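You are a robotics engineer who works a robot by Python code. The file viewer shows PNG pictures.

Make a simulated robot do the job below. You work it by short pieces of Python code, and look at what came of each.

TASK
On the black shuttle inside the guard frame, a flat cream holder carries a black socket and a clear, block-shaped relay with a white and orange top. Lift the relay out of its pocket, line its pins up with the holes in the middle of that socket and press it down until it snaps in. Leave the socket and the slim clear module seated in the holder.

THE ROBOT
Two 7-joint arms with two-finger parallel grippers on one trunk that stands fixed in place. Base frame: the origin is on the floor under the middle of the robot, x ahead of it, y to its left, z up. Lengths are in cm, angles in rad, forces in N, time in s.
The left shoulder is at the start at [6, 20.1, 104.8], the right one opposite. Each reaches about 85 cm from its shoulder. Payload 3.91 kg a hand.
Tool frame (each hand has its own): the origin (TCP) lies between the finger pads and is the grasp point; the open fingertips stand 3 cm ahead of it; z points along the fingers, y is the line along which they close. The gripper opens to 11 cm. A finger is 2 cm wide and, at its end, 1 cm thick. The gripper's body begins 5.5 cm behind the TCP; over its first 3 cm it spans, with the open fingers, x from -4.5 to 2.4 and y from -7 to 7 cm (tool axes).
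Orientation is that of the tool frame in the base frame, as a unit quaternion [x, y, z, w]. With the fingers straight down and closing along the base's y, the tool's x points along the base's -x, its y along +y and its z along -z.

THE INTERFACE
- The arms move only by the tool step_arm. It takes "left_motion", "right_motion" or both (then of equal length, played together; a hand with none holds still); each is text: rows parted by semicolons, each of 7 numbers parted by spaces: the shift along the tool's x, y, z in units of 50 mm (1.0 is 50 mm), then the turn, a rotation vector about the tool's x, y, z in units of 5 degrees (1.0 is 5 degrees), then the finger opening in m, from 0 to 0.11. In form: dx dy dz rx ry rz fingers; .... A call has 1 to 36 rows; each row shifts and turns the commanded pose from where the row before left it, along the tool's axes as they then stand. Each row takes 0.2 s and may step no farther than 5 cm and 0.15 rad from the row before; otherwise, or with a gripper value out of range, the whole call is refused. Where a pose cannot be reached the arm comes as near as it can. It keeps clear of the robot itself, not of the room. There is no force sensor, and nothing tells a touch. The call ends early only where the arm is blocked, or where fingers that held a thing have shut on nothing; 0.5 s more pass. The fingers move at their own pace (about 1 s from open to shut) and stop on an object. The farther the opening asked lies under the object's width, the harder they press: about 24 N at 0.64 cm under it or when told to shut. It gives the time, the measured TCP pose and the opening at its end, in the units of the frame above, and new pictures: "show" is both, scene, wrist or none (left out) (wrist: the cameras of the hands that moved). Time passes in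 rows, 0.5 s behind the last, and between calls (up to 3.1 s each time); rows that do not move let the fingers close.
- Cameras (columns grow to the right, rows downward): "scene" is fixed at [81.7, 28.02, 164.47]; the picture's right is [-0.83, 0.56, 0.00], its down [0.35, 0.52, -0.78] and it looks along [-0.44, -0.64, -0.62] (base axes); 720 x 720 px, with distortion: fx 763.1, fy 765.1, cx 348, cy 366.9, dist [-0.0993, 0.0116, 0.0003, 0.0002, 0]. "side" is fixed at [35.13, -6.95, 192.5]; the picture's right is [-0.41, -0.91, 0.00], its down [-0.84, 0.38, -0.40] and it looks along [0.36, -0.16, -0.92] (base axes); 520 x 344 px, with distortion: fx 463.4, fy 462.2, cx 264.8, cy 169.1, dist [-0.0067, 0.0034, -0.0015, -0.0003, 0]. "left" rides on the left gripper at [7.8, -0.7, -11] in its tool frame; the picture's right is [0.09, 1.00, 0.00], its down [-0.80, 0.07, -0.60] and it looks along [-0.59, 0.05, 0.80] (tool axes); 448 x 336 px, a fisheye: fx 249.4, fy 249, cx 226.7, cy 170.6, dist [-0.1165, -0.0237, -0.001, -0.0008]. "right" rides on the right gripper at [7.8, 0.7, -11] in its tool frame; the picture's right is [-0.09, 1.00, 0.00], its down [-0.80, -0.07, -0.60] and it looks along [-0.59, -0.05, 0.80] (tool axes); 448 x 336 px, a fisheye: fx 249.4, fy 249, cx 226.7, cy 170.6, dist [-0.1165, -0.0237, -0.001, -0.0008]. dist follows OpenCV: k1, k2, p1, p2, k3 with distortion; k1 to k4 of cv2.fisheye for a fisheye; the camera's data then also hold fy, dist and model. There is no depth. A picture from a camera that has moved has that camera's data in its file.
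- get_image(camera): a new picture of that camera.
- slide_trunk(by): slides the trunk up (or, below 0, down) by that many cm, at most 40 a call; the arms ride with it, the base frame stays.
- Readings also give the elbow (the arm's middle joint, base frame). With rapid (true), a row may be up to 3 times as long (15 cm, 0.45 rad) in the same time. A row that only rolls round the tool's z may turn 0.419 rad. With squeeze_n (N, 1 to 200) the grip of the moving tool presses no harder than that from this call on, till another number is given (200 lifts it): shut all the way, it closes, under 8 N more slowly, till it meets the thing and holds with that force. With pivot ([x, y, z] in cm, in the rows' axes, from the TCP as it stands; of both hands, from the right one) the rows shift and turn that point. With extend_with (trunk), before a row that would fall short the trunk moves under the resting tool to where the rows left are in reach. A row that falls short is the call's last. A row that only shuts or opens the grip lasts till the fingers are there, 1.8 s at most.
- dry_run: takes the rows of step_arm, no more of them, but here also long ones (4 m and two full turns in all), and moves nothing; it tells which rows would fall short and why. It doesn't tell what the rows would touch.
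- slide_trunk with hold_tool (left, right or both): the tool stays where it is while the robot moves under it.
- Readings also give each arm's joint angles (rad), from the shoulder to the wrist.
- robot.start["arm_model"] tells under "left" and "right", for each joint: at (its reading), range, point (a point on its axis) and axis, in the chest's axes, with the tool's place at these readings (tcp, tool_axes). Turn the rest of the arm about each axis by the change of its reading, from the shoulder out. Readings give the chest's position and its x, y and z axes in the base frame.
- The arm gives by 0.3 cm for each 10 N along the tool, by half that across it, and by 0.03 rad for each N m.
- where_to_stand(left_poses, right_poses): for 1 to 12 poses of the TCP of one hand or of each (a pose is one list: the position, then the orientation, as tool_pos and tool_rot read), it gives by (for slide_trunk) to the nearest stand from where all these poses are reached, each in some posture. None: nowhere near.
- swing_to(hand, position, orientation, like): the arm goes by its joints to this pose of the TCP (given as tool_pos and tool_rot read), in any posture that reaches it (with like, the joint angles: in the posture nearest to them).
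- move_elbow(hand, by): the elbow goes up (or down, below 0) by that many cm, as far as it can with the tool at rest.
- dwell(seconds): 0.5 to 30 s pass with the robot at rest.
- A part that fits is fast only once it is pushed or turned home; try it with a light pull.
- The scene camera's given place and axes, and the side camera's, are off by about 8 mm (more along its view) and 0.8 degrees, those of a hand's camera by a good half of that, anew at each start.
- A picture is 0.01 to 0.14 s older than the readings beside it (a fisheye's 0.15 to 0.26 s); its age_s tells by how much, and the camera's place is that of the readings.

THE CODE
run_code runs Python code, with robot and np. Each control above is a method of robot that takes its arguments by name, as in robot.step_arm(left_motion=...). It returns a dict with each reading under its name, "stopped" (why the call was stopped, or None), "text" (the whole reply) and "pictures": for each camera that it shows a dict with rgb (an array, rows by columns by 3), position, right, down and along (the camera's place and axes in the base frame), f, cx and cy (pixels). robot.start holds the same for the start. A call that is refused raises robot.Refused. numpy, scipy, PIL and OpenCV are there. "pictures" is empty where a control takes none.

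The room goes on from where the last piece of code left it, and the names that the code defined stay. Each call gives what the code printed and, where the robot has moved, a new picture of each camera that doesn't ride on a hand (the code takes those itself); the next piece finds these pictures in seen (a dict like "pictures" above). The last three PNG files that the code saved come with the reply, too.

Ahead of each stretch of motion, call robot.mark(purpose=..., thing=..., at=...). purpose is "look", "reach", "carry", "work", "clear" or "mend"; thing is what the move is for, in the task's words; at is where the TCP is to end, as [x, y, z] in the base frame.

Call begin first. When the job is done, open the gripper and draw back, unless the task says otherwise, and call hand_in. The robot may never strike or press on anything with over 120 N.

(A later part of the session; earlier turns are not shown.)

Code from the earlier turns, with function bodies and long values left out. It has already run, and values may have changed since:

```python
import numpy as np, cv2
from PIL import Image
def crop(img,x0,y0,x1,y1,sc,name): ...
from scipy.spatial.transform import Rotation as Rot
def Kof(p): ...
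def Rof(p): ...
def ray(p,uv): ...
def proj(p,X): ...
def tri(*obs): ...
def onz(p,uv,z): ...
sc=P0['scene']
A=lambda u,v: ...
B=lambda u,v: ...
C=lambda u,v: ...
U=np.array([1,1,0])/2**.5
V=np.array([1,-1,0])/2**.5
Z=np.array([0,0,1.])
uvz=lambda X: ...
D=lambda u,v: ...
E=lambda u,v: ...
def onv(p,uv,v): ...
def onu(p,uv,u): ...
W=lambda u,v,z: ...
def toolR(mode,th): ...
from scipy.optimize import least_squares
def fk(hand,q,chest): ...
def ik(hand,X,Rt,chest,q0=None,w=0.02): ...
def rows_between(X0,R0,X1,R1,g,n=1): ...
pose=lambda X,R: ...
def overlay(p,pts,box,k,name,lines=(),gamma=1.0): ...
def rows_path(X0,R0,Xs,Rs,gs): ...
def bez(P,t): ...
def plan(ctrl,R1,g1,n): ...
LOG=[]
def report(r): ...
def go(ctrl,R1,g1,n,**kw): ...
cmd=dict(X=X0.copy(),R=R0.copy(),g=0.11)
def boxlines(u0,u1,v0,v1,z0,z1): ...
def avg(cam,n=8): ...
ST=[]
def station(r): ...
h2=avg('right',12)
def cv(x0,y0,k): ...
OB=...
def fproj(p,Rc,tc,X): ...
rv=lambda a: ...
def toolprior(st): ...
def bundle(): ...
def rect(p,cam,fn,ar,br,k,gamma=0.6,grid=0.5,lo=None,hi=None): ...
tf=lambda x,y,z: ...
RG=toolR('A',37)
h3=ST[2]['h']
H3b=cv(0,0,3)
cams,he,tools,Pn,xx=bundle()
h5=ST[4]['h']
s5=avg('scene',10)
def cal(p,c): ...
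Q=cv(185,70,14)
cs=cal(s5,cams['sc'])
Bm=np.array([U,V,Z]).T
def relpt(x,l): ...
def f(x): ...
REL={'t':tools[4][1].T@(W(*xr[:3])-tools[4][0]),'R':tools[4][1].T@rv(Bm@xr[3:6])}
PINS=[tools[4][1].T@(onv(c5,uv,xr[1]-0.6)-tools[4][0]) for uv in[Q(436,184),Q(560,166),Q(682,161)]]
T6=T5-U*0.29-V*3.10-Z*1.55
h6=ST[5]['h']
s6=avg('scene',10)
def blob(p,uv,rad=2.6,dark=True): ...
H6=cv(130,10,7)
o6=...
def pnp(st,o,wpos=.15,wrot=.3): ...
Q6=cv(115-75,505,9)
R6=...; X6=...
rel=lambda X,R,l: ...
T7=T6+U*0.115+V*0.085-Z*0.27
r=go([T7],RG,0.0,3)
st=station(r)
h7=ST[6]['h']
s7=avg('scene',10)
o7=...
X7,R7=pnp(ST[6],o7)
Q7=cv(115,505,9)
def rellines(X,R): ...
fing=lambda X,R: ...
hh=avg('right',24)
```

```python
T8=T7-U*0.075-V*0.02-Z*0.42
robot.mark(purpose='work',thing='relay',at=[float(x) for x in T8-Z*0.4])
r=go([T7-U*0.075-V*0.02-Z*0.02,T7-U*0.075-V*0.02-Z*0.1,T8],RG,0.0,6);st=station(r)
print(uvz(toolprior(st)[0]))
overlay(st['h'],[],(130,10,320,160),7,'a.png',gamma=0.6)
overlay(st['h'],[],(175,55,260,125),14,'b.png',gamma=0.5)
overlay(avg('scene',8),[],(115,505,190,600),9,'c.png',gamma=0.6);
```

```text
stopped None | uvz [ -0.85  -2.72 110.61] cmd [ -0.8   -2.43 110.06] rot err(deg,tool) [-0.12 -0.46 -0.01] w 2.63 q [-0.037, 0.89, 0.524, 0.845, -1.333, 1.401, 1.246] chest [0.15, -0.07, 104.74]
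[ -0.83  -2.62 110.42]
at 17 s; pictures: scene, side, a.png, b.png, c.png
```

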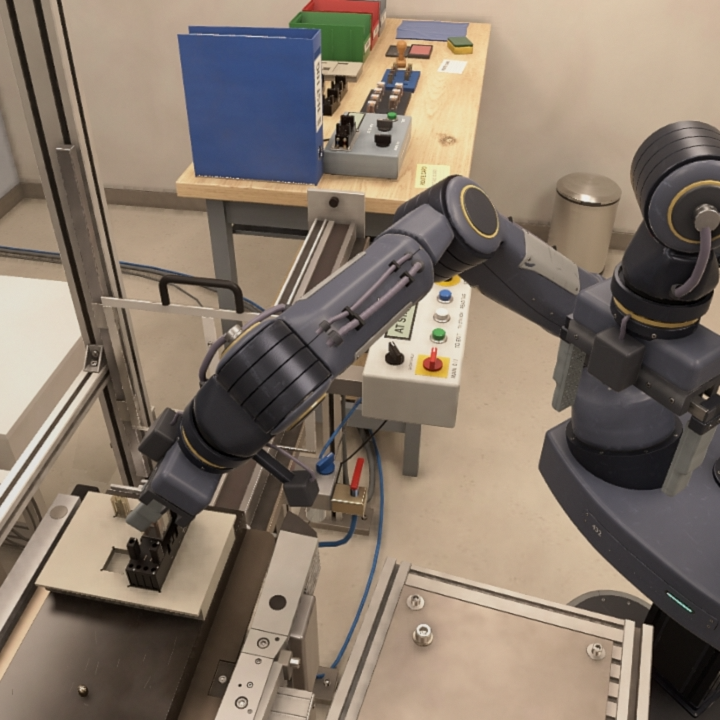

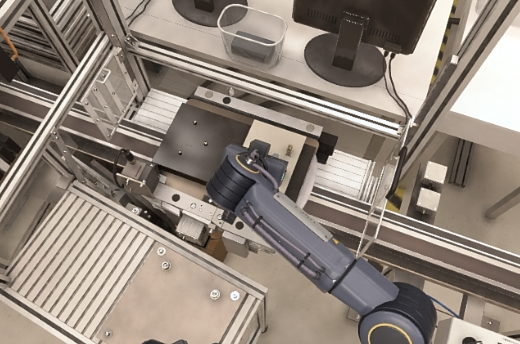

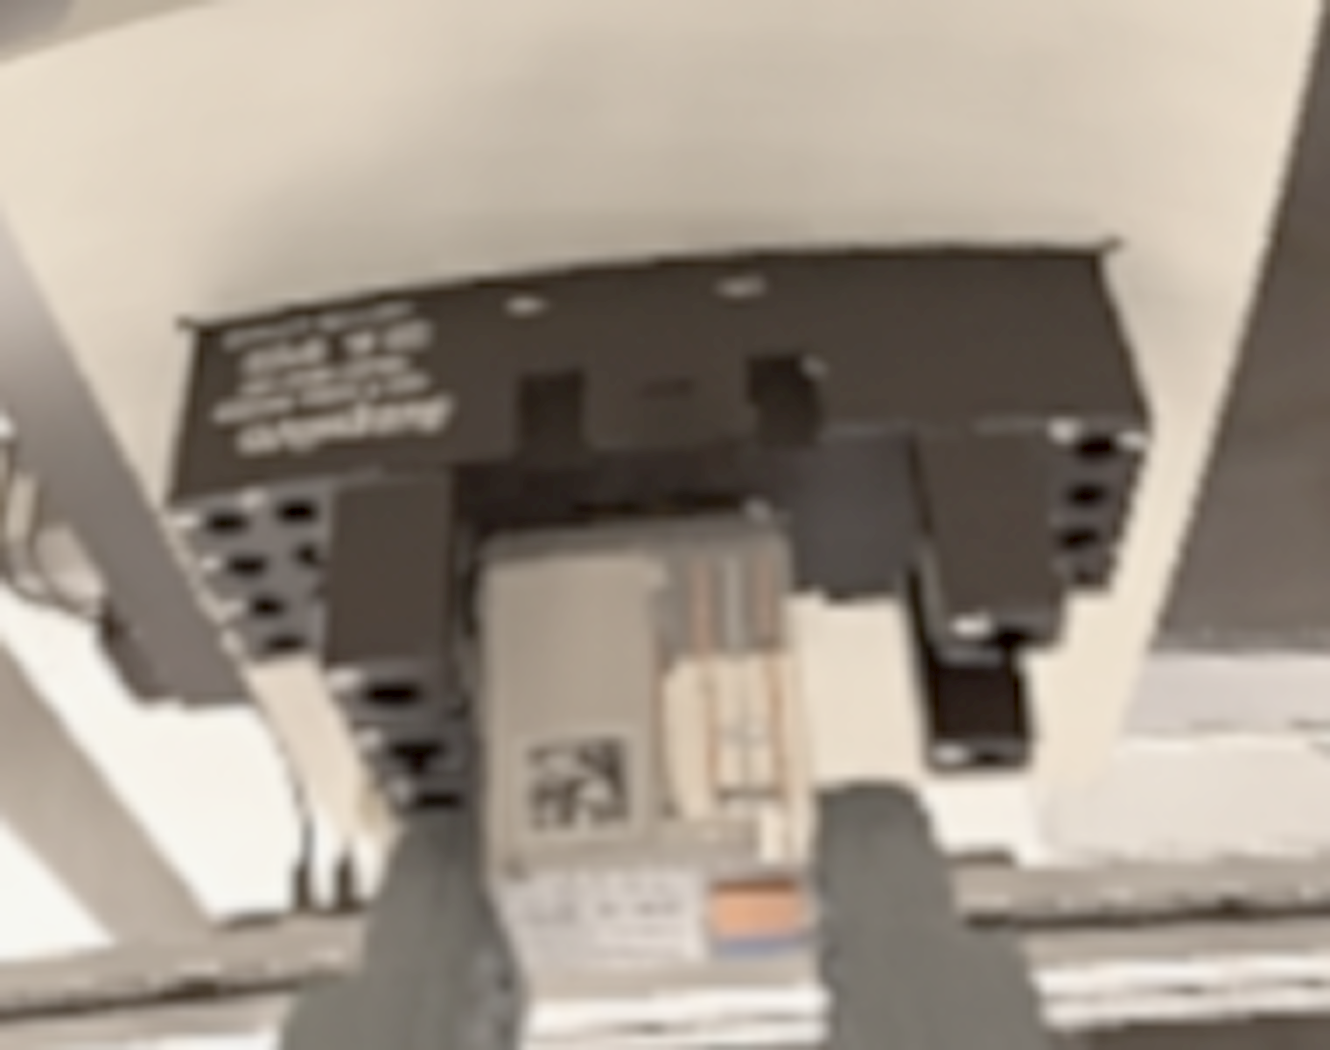

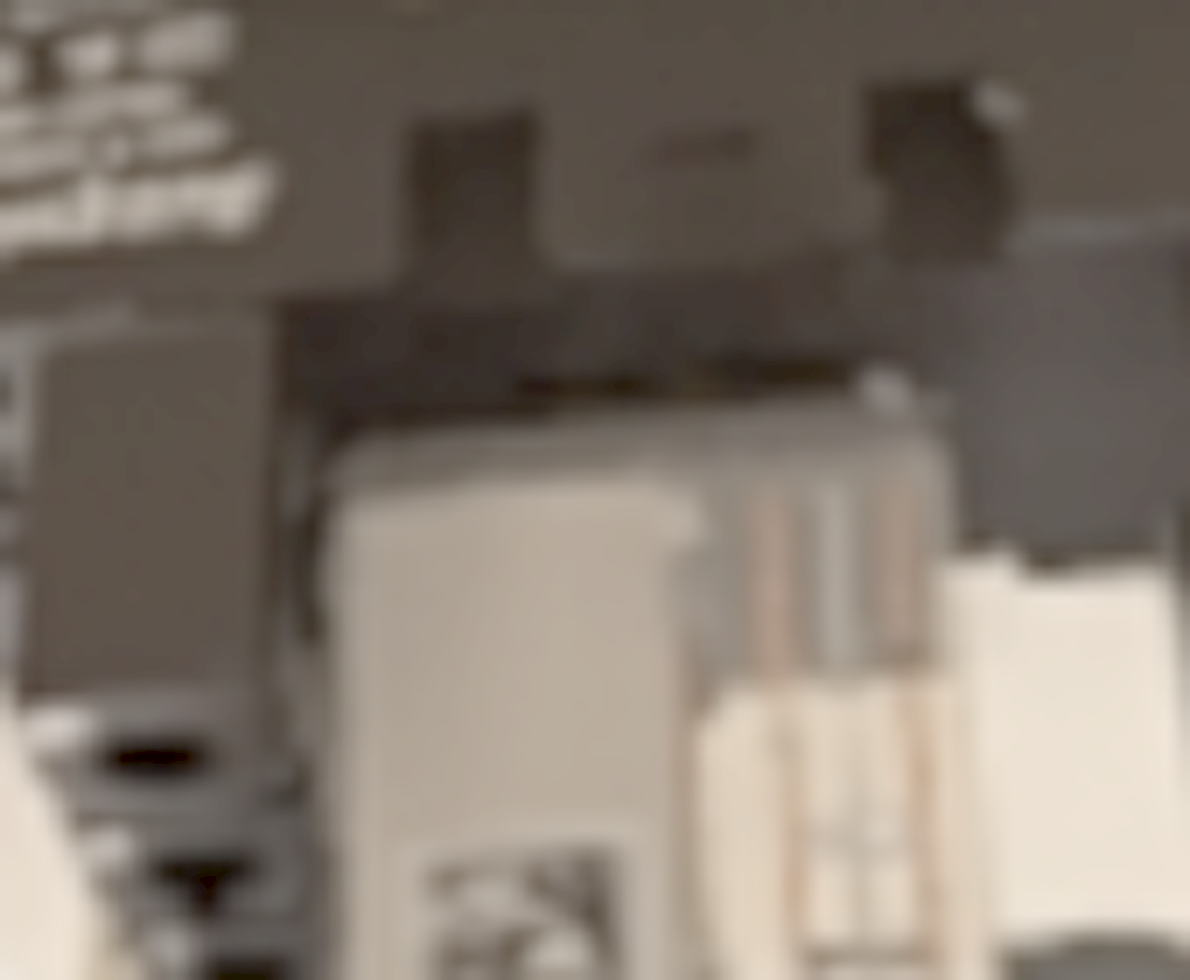

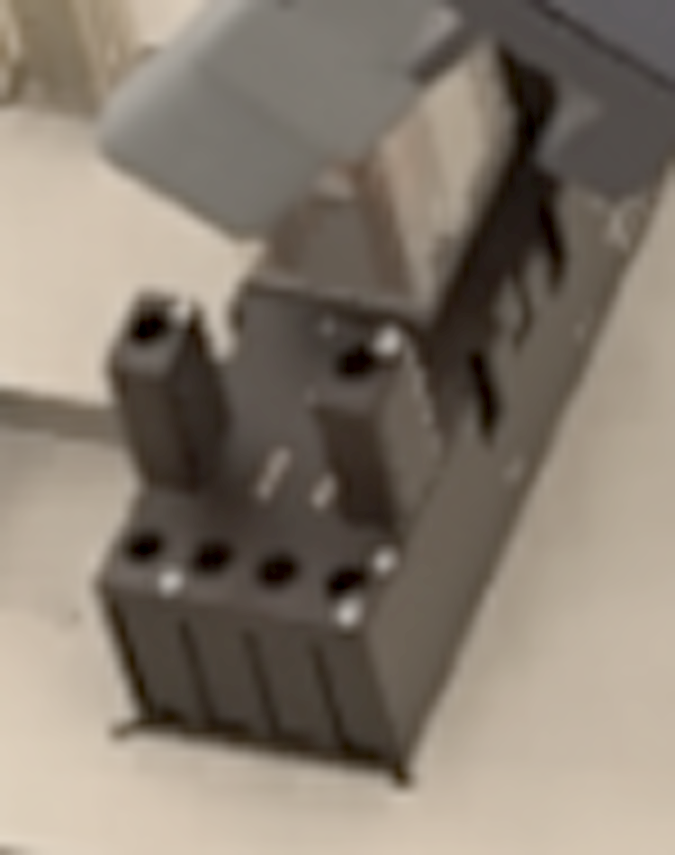

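```python
h8=ST[7]['h'];s8=avg('scene',10)
o8=dict(e1=H6(1095,446),e2=H6(1085,494),e3=H6(1075,538),tN=H6(1011,637),b1=H6(392,693),b2=H6(418,751),b3=H6(437,801),k1=H6(525,304),k2=H6(741,287))
X8,R8=pnp(ST[7],o8,.5,.6);pnp(ST[7],dict(s3=H6(186,324),s2=H6(1112,244)),.3,.4)
for l,uv in(((1.31,-1.03,0),Q7(426,320)),((1.31,1.03,0),Q7(247,290))):
    P=rel(X8,R8,l);print(uvz(P),uvz(onz(cs,uv,P[2])),uvz(onu(cs,uv,uvz(P)[0])))
cS=lambda p:cal(p,cams['sc'])
Image.fromarray(np.hstack([overlay(cS(s5),fing(*tools[4]),(85,483,145,543),9,None,rellines(*tools[4]),gamma=0.6),overlay(cS(s7),fing(X7,R7),(118,498,178,558),9,None,rellines(X7,R7),gamma=0.6),overlay(cS(s8),fing(X8,R8),(118,498,178,558),9,None,rellines(X8,R8),gamma=0.6)])).save('a.png')
vs=[(sc,cams['sc']),(s5,cams['sc']),(h2,cams[1]),(h3,cams[2]),(ST[3]['h'],cams[3]),(h5,cams[4])]
ims=[rect(p,c,lambda a,b:W(a,b,104.85),(-2.6,1),(-3.1,-0.1),140,0.8,lo=15,hi=110) for p,c in vs]
Image.fromarray(np.vstack([np.hstack(ims[:3]),np.hstack(ims[3:])])).save('b.png')
X6,R6=pnp(ST[5],o6)
Image.fromarray(np.vstack([rect(h6,(R6@he[0],X6+R6@he[1]),lambda a,b:W(a,-2.3,b),(-3,2),(104.4,106.2),250,1,lo=5,hi=70),rect(avg('right',20),(R8@he[0],X8+R8@he[1]),lambda a,b:W(a,-2.22,b),(-3,2),(104.2,106),250,1,lo=5,hi=60)])).save('c.png')
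```

```text
res [ 0.2  0.2  0.2  0.   0.1 -0.1 -0.4 -0.1  0.4 -0.  -0.2 -0.1 -0.  -0.
 -0.3  0.4 -0.  -0.1]
tool [ -0.86  -2.65 110.65] relay base [ -0.8   -1.66 105.49] relay rot uvz [-0.64 -0.2   0.28] pins [[-1.1, -2.26, 104.95], [-0.52, -2.26, 104.91], [0.05, -2.26, 104.94]]
res [-0.  0.  0. -0.]
tool [ -0.83  -2.57 110.59] relay base [ -0.81  -1.59 105.43] relay rot uvz [-0.61 -0.57 -0.02] pins [[-1.11, -2.19, 104.89], [-0.53, -2.19, 104.85], [0.03, -2.19, 104.88]]
[  0.51  -2.7  105.47] [  0.48  -2.62 105.47] [  0.51  -2.63 105.51]
[  0.52  -0.64 105.49] [  0.5   -0.55 105.49] [  0.52  -0.56 105.52]
res [ 0.2 -0.1  0.  -0.1 -0.1 -0.1 -0.3  0.3 -0.  -0.   0.1  0.  -0.   0.
 -0.   0.   0.2 -0. ]
tool [ -0.97  -2.65 110.96] relay base [ -0.95  -1.71 105.79] relay rot uvz [-0.09 -0.57 -0.1 ] pins [[-1.25, -2.31, 105.25], [-0.67, -2.31, 105.21], [-0.1, -2.31, 105.24]]
at 17 s; pictures: a.png, b.png, c.png
```

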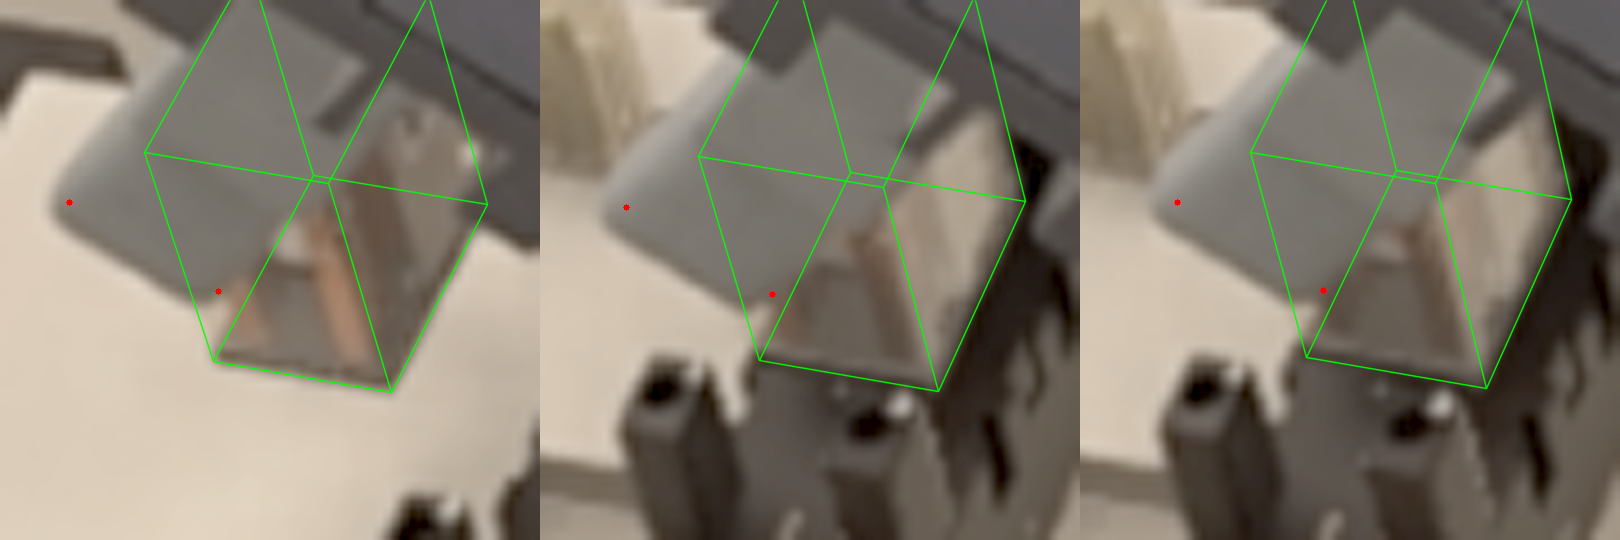

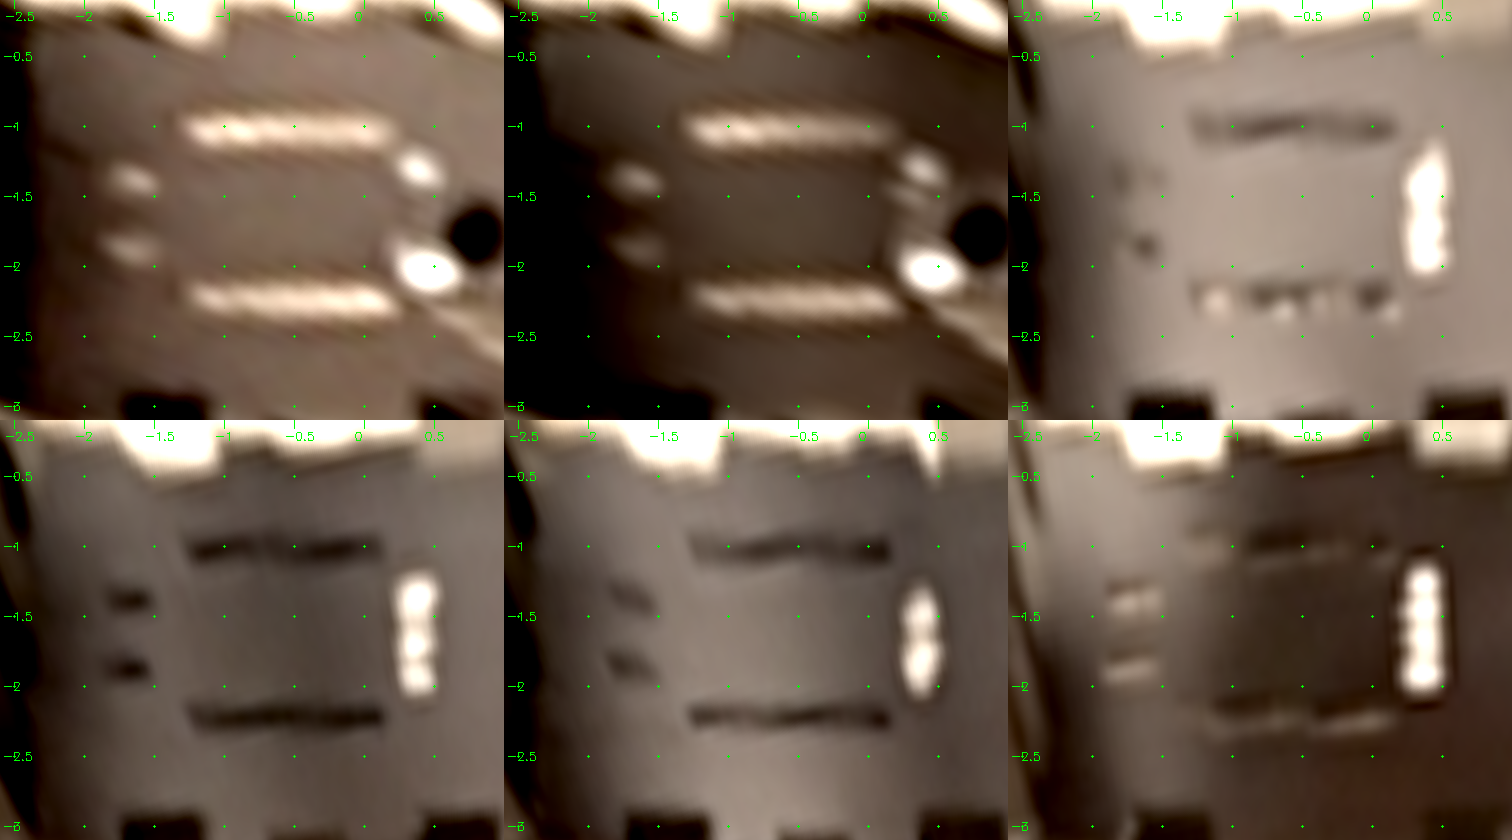

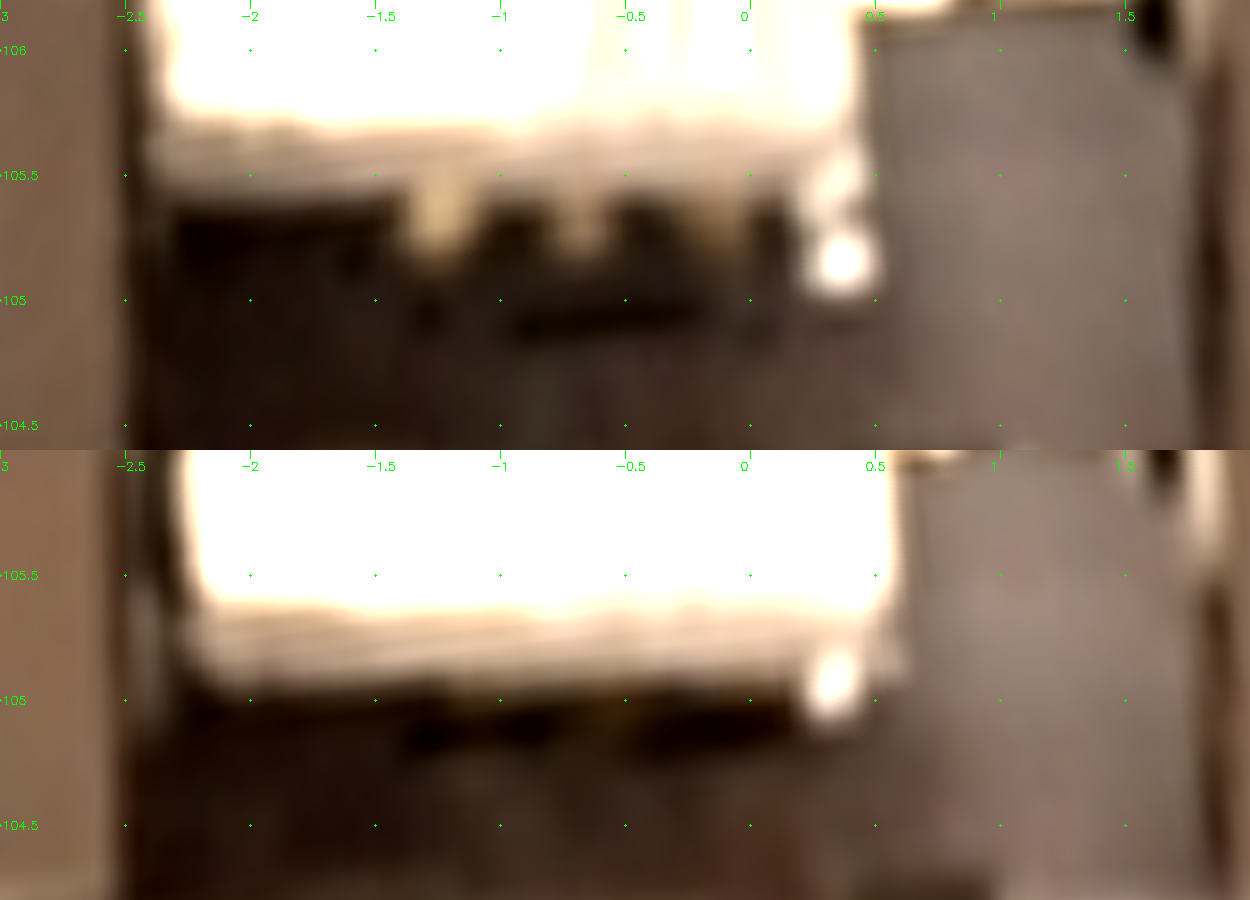

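```python
from scipy.ndimage import map_coordinates
def edge_off(p,a,b,w=2.5):
    pa,pb=proj(p,a),proj(p,b);d=(pb-pa)/np.linalg.norm(pb-pa);n=np.array([-d[1],d[0]]);g=p['fl'].mean(2);c=0
    for it in range(4):
        t=np.linspace(-w,w,41)+c;P=pa+np.linspace(0,1,40)[:,None,None]*(pb-pa)+t[None,:,None]*n
        pr=map_coordinates(g,[P[...,1],P[...,0]],order=3).mean(0);dp=np.gradient(pr);dp=np.clip(dp*np.sign(pr[-1]-pr[0]),0,None)**2;c=(dp*t).sum()/dp.sum()
    return c,n
for nm,p,(X,R) in(('3',ST[3]['sc'],tools[3]),('4',s5,tools[4]),('5',s6,(X6,R6)),('6',s7,(X7,R7)),('7',s8,(X8,R8))):
    p=cS(p);t=lambda *l:X+R@np.array(l)
    e=[edge_off(p,t(-.6,2.15,3),t(.5,2.15,3)),edge_off(p,t(-1,1.31,2.8),t(-1,1.31,1.2))]
    sh=np.linalg.solve(np.array([a[1] for a in e]),[a[0] for a in e])
    P=t(0,2,3);rd=(rel(X,R,(0,0,0))-(X+R@he[1]));rd/=np.linalg.norm(rd)
    J=np.array([(proj(p,P+.1*d)-proj(p,P))*10 for d in(U,rd)]).T;k=np.linalg.solve(J,sh)
    print(nm,np.round([a[0] for a in e],2),sh.round(2),'du',k[0].round(3),'dv',(k[1]*rd@V).round(3),'dz',(k[1]*rd[2]).round(3))
# slip of the relay in the hand, pocket depth
def shift(a,b,box):
    x0,y0,x1,y1=box;M=np.eye(2,3,dtype=np.float32)
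    cc,M=cv2.findTransformECC(a['fl'].mean(2)[y0:y1,x0:x1].astype(np.float32),b['fl'].mean(2)[y0:y1,x0:x1].astype(np.float32),M,cv2.MOTION_TRANSLATION,(3,200,1e-6),None,3);return M[:,2].round(2),round(cc,3)
for k in(3,5,6,7): print(k,shift(h5,ST[k]['h'],(202,112,221,132)))
print('qr in pocket after grasp',uvz(onz(cal(ST[3]['h'],cams[3]),Q(388,729)+shift(h5,ST[3]['h'],(202,112,221,132))[0],Pn['qr'][2])))
Image.fromarray(np.hstack([rect(h5,cams[4],lambda a,b:W(a,3.4,b),(-.5,2.5),(100.5,103),200,1),rect(s5,cams['sc'],lambda a,b:W(.13,a,b),(1,4),(100.5,103),200,1)])).save('a.png')
```

```text
3 [2.94 0.08] [-1.96  2.26] du 0.241 dv 0.118 dz -0.082
4 [2.62 1.16] [-0.7   2.64] du 0.371 dv -0.121 dz 0.084
5 [3.73 0.5 ] [-2.14  3.07] du 0.349 dv 0.086 dz -0.06
6 [3.19 2.32] [-0.17  3.61] du 0.525 dv -0.242 dz 0.168
7 [2.91 1.26] [-0.94  2.83] du 0.371 dv -0.069 dz 0.047
3 (array([-0.21, -0.  ], dtype=float32), 0.819)
5 (array([-0.04,  0.08], dtype=float32), 0.987)
6 (array([-0.07,  0.06], dtype=float32), 0.987)
7 (array([-0.05,  0.05], dtype=float32), 0.989)
qr in pocket after grasp [  0.99   1.36 104.67]
at 17 s; pictures: a.png
```

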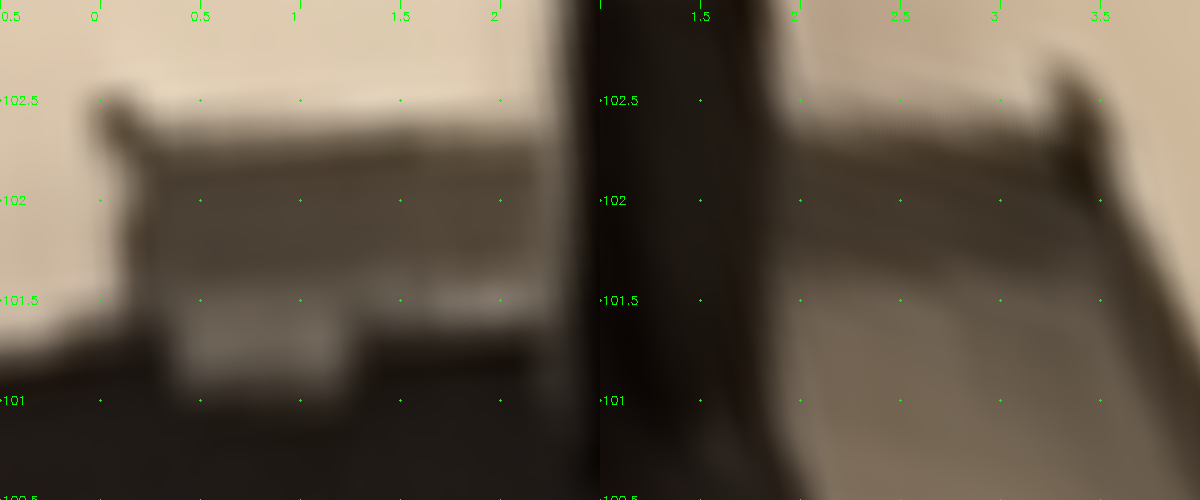

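```python
def steps(Xs,R=None,g=None,**kw):
    R=cmd['R'] if R is None else R;g=cmd['g'] if g is None else g
    r=robot.step_arm(right_motion=rows_path(cmd['X'],cmd['R'],Xs,[R]*len(Xs),[g]*len(Xs)),**kw);cmd.update(X=Xs[-1],R=R,g=g);report(r);LOG.append(r);return r
d3=lambda u,v,z:U*u+V*v+Z*z
robot.mark(purpose='work',thing='relay',at=[float(x) for x in T8+d3(-.03,-.12,0)])
r=steps([T8+d3(0,-.02,.14),T8+d3(-.02,-.06,.24),T8+d3(-.03,-.10,.24),T8+d3(-.03,-.14,.22),T8+d3(-.03,-.17,.19),T8+d3(-.03,-.16,.10),T8+d3(-.03,-.12,0)]);st=station(r)
print(uvz(toolprior(st)[0]))
overlay(st['h'],[],(130,10,320,160),7,'a.png',gamma=0.6)
overlay(st['h'],[],(175,55,260,125),14,'b.png',gamma=0.5)
overlay(avg('scene',8),[],(115,505,190,600),9,'c.png',gamma=0.6);
```

```text
stopped None | uvz [ -0.91  -2.85 110.46] cmd [ -0.83  -2.55 110.06] rot err(deg,tool) [-0.01 -0.21  0.02] w 2.63 q [-0.037, 0.887, 0.524, 0.852, -1.33, 1.403, 1.25] chest [0.15, -0.07, 104.74]
[ -0.99  -2.76 110.38]
at 18 s; pictures: scene, side, a.png, b.png, c.png
```

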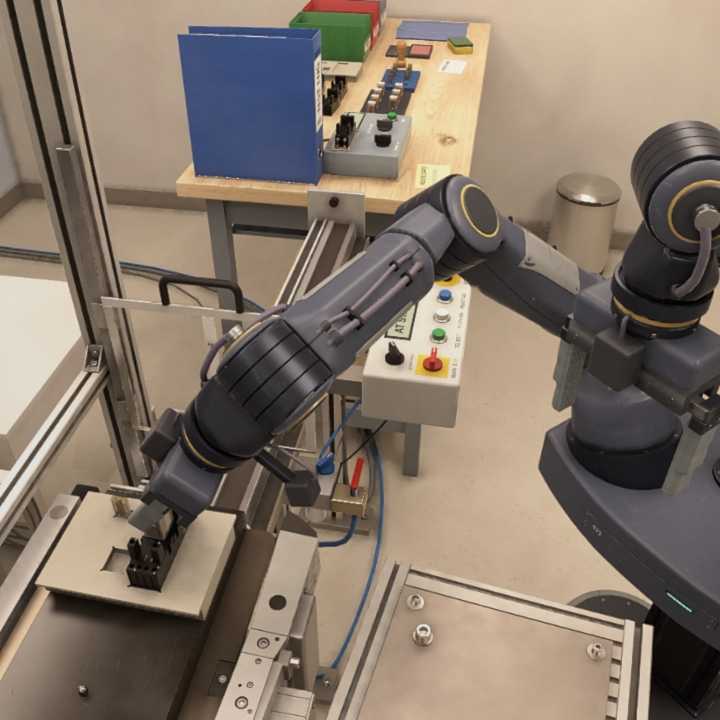

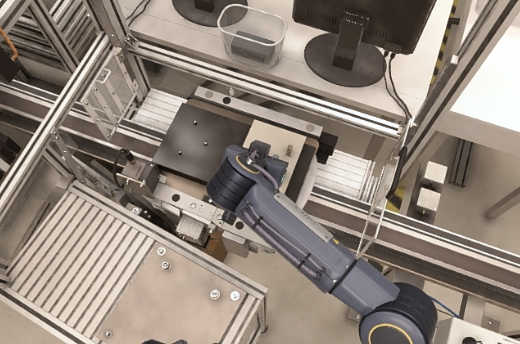

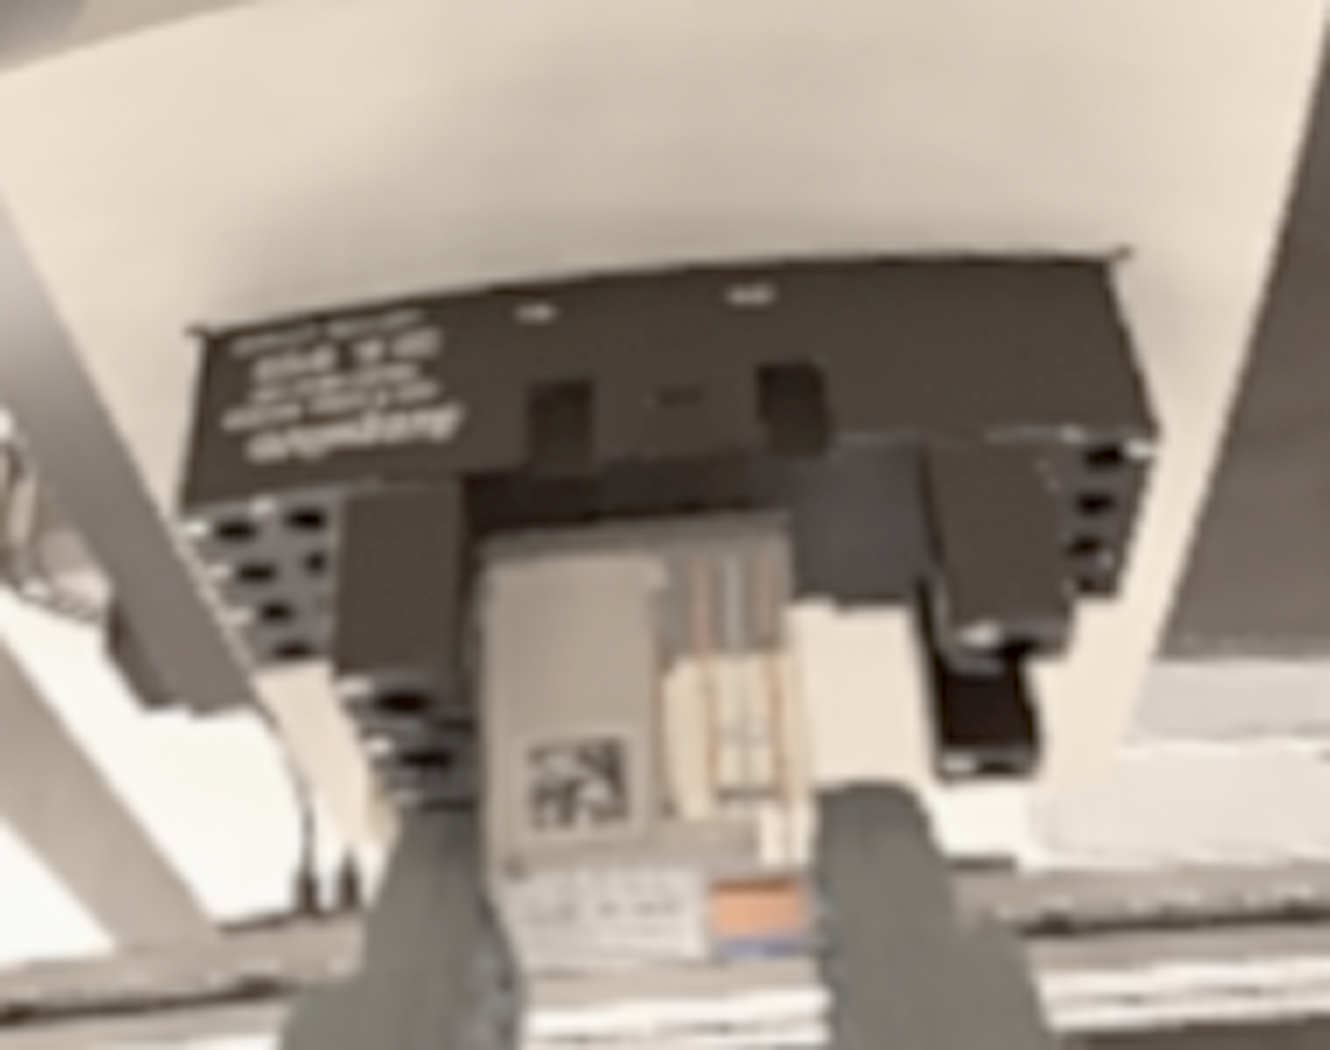

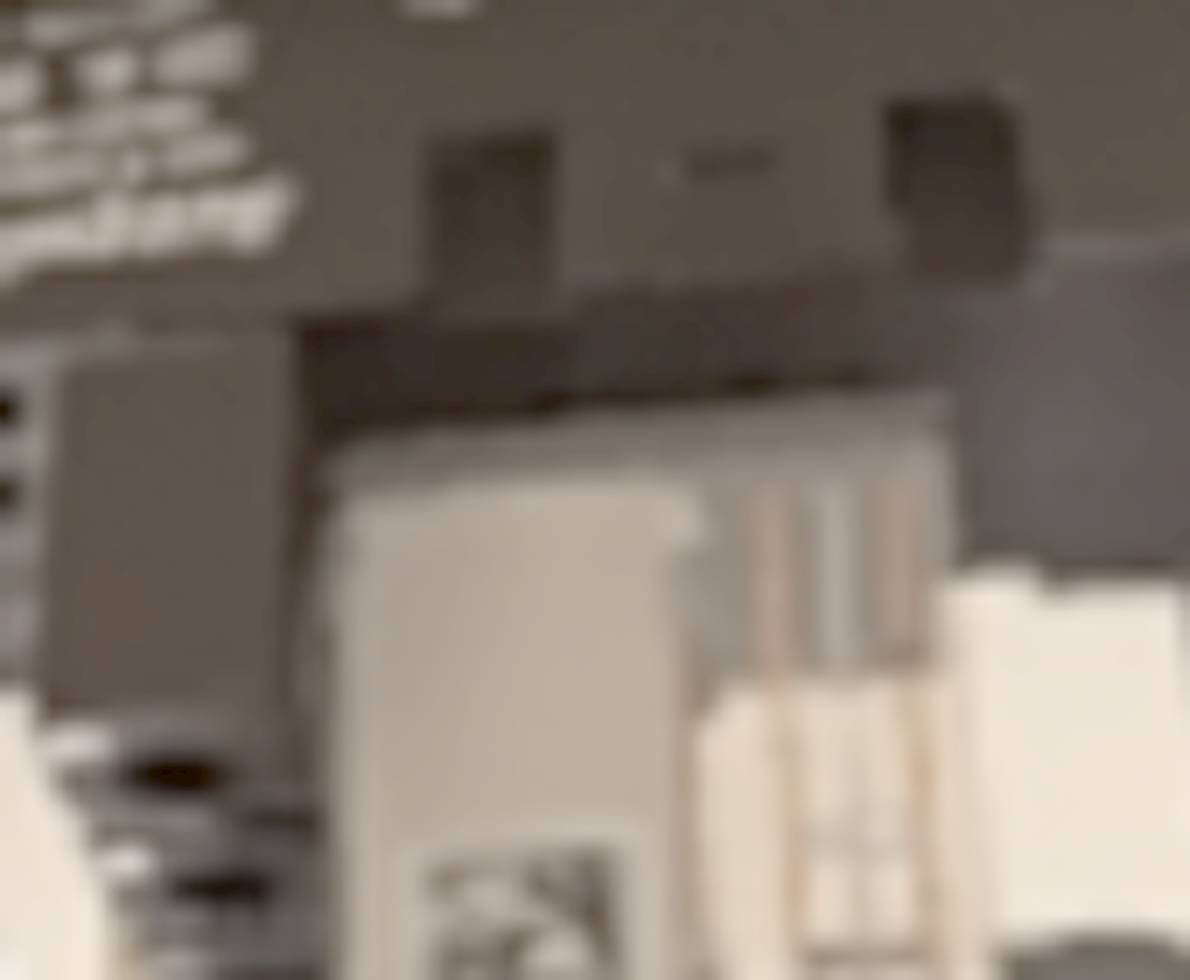

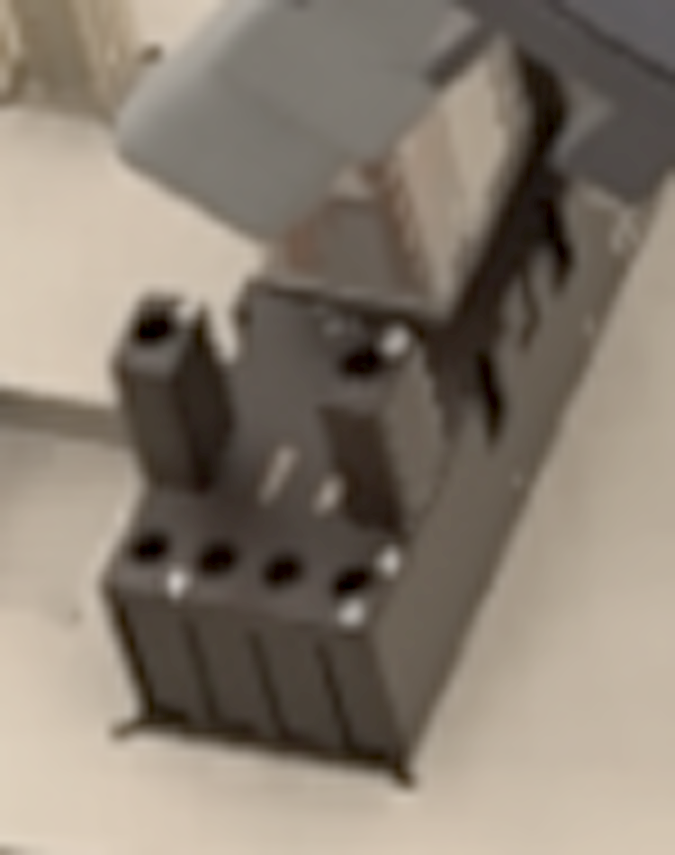

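```python
o9=dict(e1=H6(1103,456),e2=H6(1095,502),e3=H6(1084,546),tN=H6(1020,648),b1=H6(401,702),b2=H6(425,758),k1=H6(536,312),k2=H6(751,295))
X9,R9=pnp(ST[8],o9,.5,.6);pnp(ST[8],dict(s3=H6(196,331),s2=H6(1122,253)),.3,.4)
T9=cmd['X'].copy();T10=T9+d3(.06,.2,-.62)
robot.mark(purpose='work',thing='relay',at=[float(x) for x in T10])
r=steps([T9+d3(.02,.06,-.08)+d3(.04,.14,-.54)*t for t in np.linspace(0,1,6)]);st=station(r)
print(shift(h5,st['h'],(202,112,221,132)))
overlay(st['h'],[],(130,10,320,160),7,'a.png',gamma=0.6)
overlay(avg('scene',8),[],(115,505,190,600),9,'c.png',gamma=0.6);
```

```text
res [ 0.4  0.1  0.   0.2  0.1  0.  -0.5 -0.1  0.3 -0.1  0.   0.  -0.6  0.1
 -0.1 -0.2]
tool [ -0.91  -2.69 110.57] relay base [ -0.87  -1.7  105.41] relay rot uvz [-0.69 -0.48  0.1 ] pins [[-1.17, -2.3, 104.87], [-0.59, -2.3, 104.83], [-0.03, -2.3, 104.86]]
res [ 0.  0.  0. -0.]
tool [ -0.93  -2.63 110.52] relay base [ -0.91  -1.66 105.36] relay rot uvz [-0.49 -0.58 -0.06] pins [[-1.21, -2.25, 104.82], [-0.63, -2.25, 104.78], [-0.06, -2.26, 104.81]]
stopped None | uvz [ -0.82  -2.72 110.25] cmd [ -0.77  -2.35 109.44] rot err(deg,tool) [ 0.27 -0.1  -0.07] w 2.63 q [-0.037, 0.895, 0.52, 0.845, -1.33, 1.403, 1.246] chest [0.09, -0.06, 104.7]
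(array([-0.12,  0.05], dtype=float32), 0.977)
at 19 s; pictures: scene, side, a.png, c.png
```

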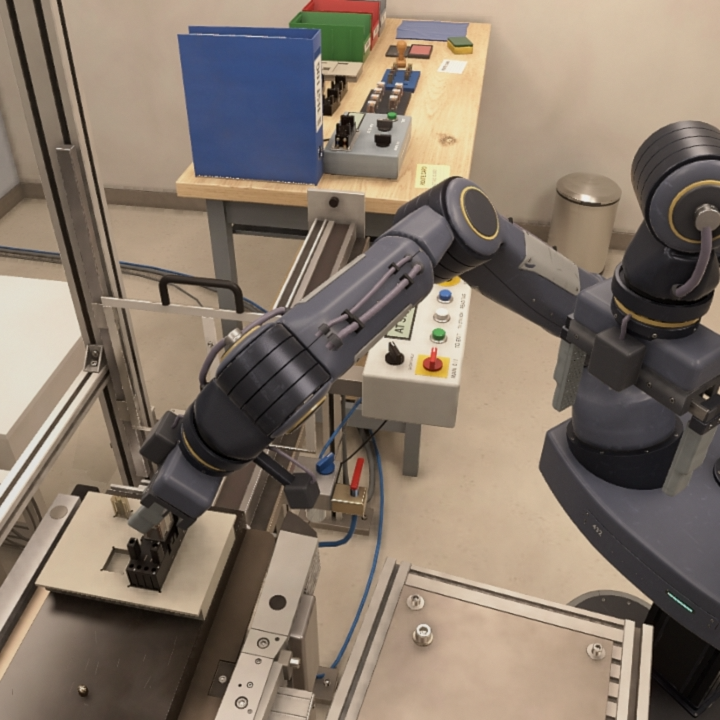

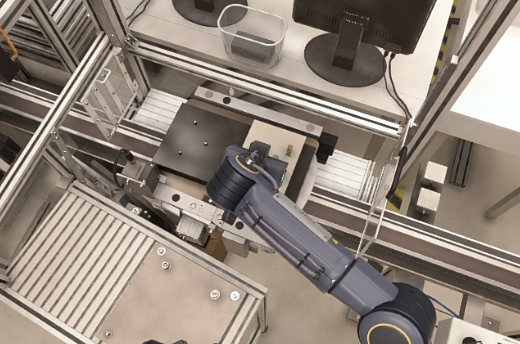

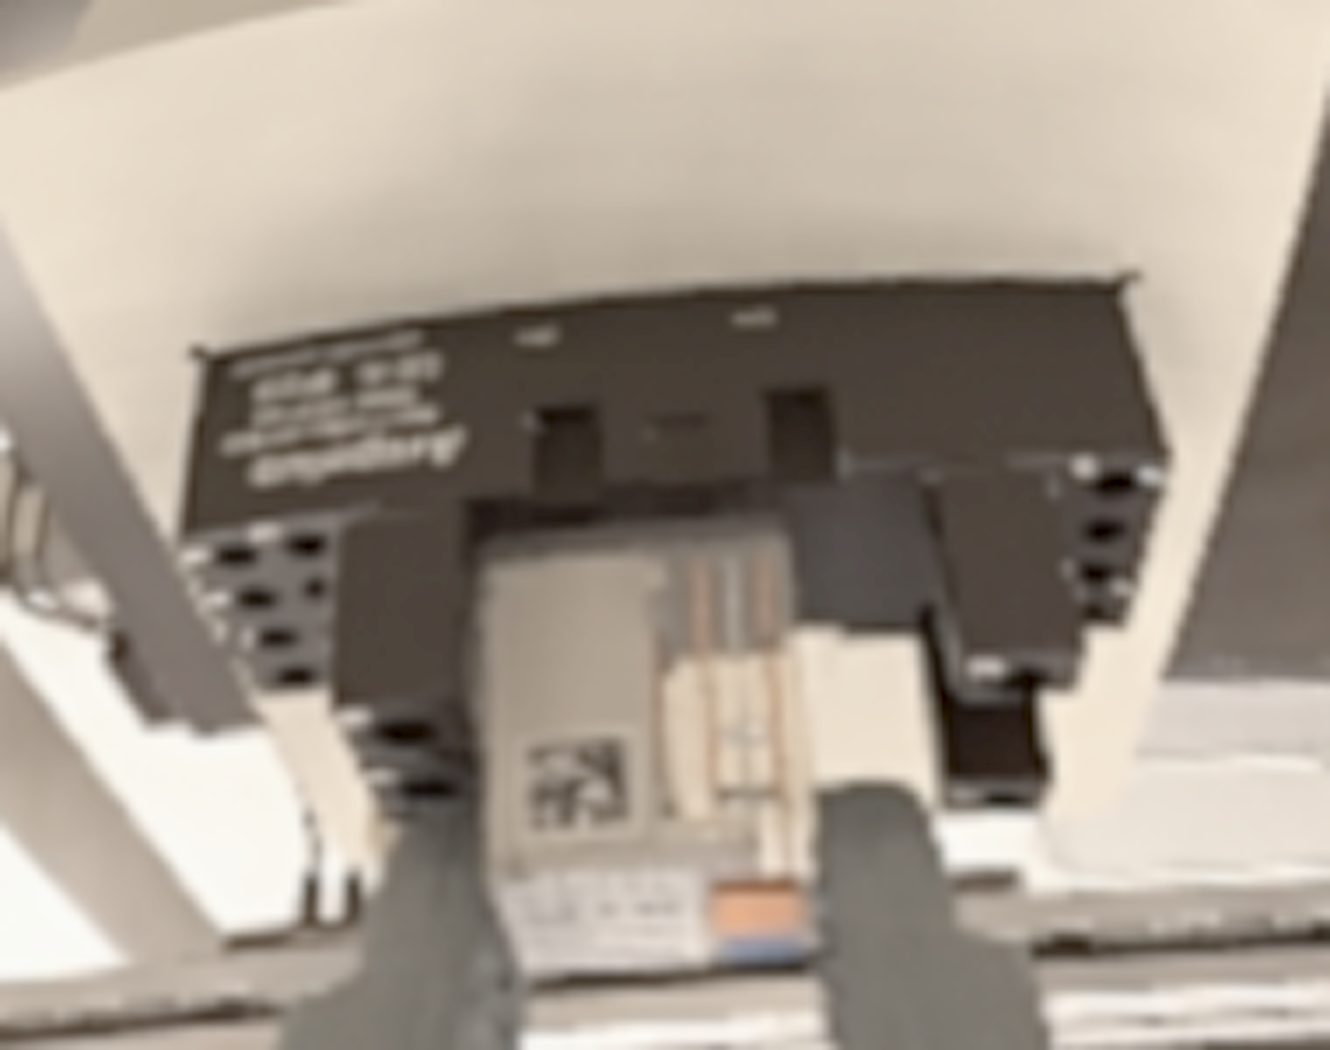

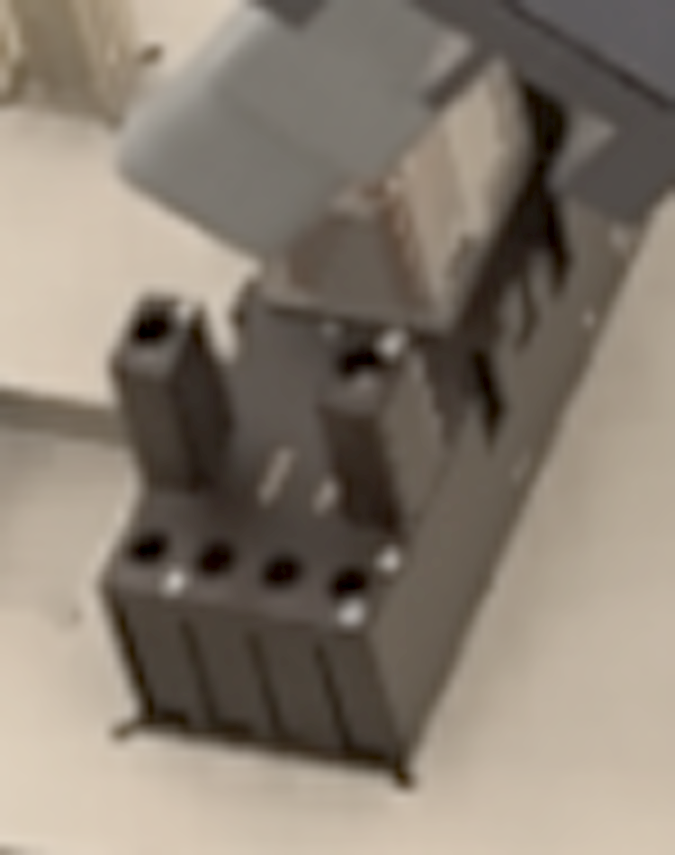

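```python
o10=dict(e1=H6(1114,482),e2=H6(1103,529),e3=H6(1095,572),tN=H6(1028,682),b1=H6(405,731),b2=H6(429,788),k1=H6(538,336),k2=H6(755,318))
pnp(ST[9],o10,.5,.6);pnp(ST[9],dict(s3=H6(198,353),s2=H6(1130,276)),.4,.4)
T11=T10+d3(.07,.17,-.6)
robot.mark(purpose='work',thing='relay',at=[float(x) for x in T11])
r=steps([T10+(T11-T10)*t for t in np.linspace(0,1,6)[1:]]);st=station(r)
print(shift(h5,st['h'],(202,112,221,132)))
overlay(st['h'],[],(130,10,320,160),7,'a.png',gamma=0.6)
overlay(st['h'],[],(170,60,270,150),11,'b.png',gamma=0.5)
overlay(avg('scene',8),[],(115,505,190,600),9,'c.png',gamma=0.6);
```

```text
res [ 0.2  0.1  0.2  0.1 -0.2  0.  -0.5 -0.6  0.1  0.1 -0.   0.  -0.3  0.
  0.2 -0.2]
tool [ -0.92  -2.7  110.28] relay base [ -0.9   -1.75 105.11] relay rot uvz [-0.32 -0.65 -0.17] pins [[-1.2, -2.35, 104.58], [-0.62, -2.34, 104.53], [-0.06, -2.34, 104.56]]
res [-0.  0.  0.  0.]
tool [ -0.93  -2.7  110.25] relay base [ -0.93  -1.74 105.09] relay rot uvz [-0.34 -0.76 -0.16] pins [[-1.23, -2.34, 104.55], [-0.65, -2.34, 104.51], [-0.08, -2.34, 104.54]]
stopped None | uvz [ -0.76  -2.63 110.21] cmd [ -0.7   -2.18 108.84] rot err(deg,tool) [ 0.23 -0.61  0.03] w 2.63 q [-0.037, 0.901, 0.515, 0.841, -1.335, 1.395, 1.25] chest [-0.0, 0.07, 104.75]
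(array([-0.03,  1.65], dtype=float32), 0.971)
at 21 s; pictures: scene, side, a.png, b.png, c.png
```

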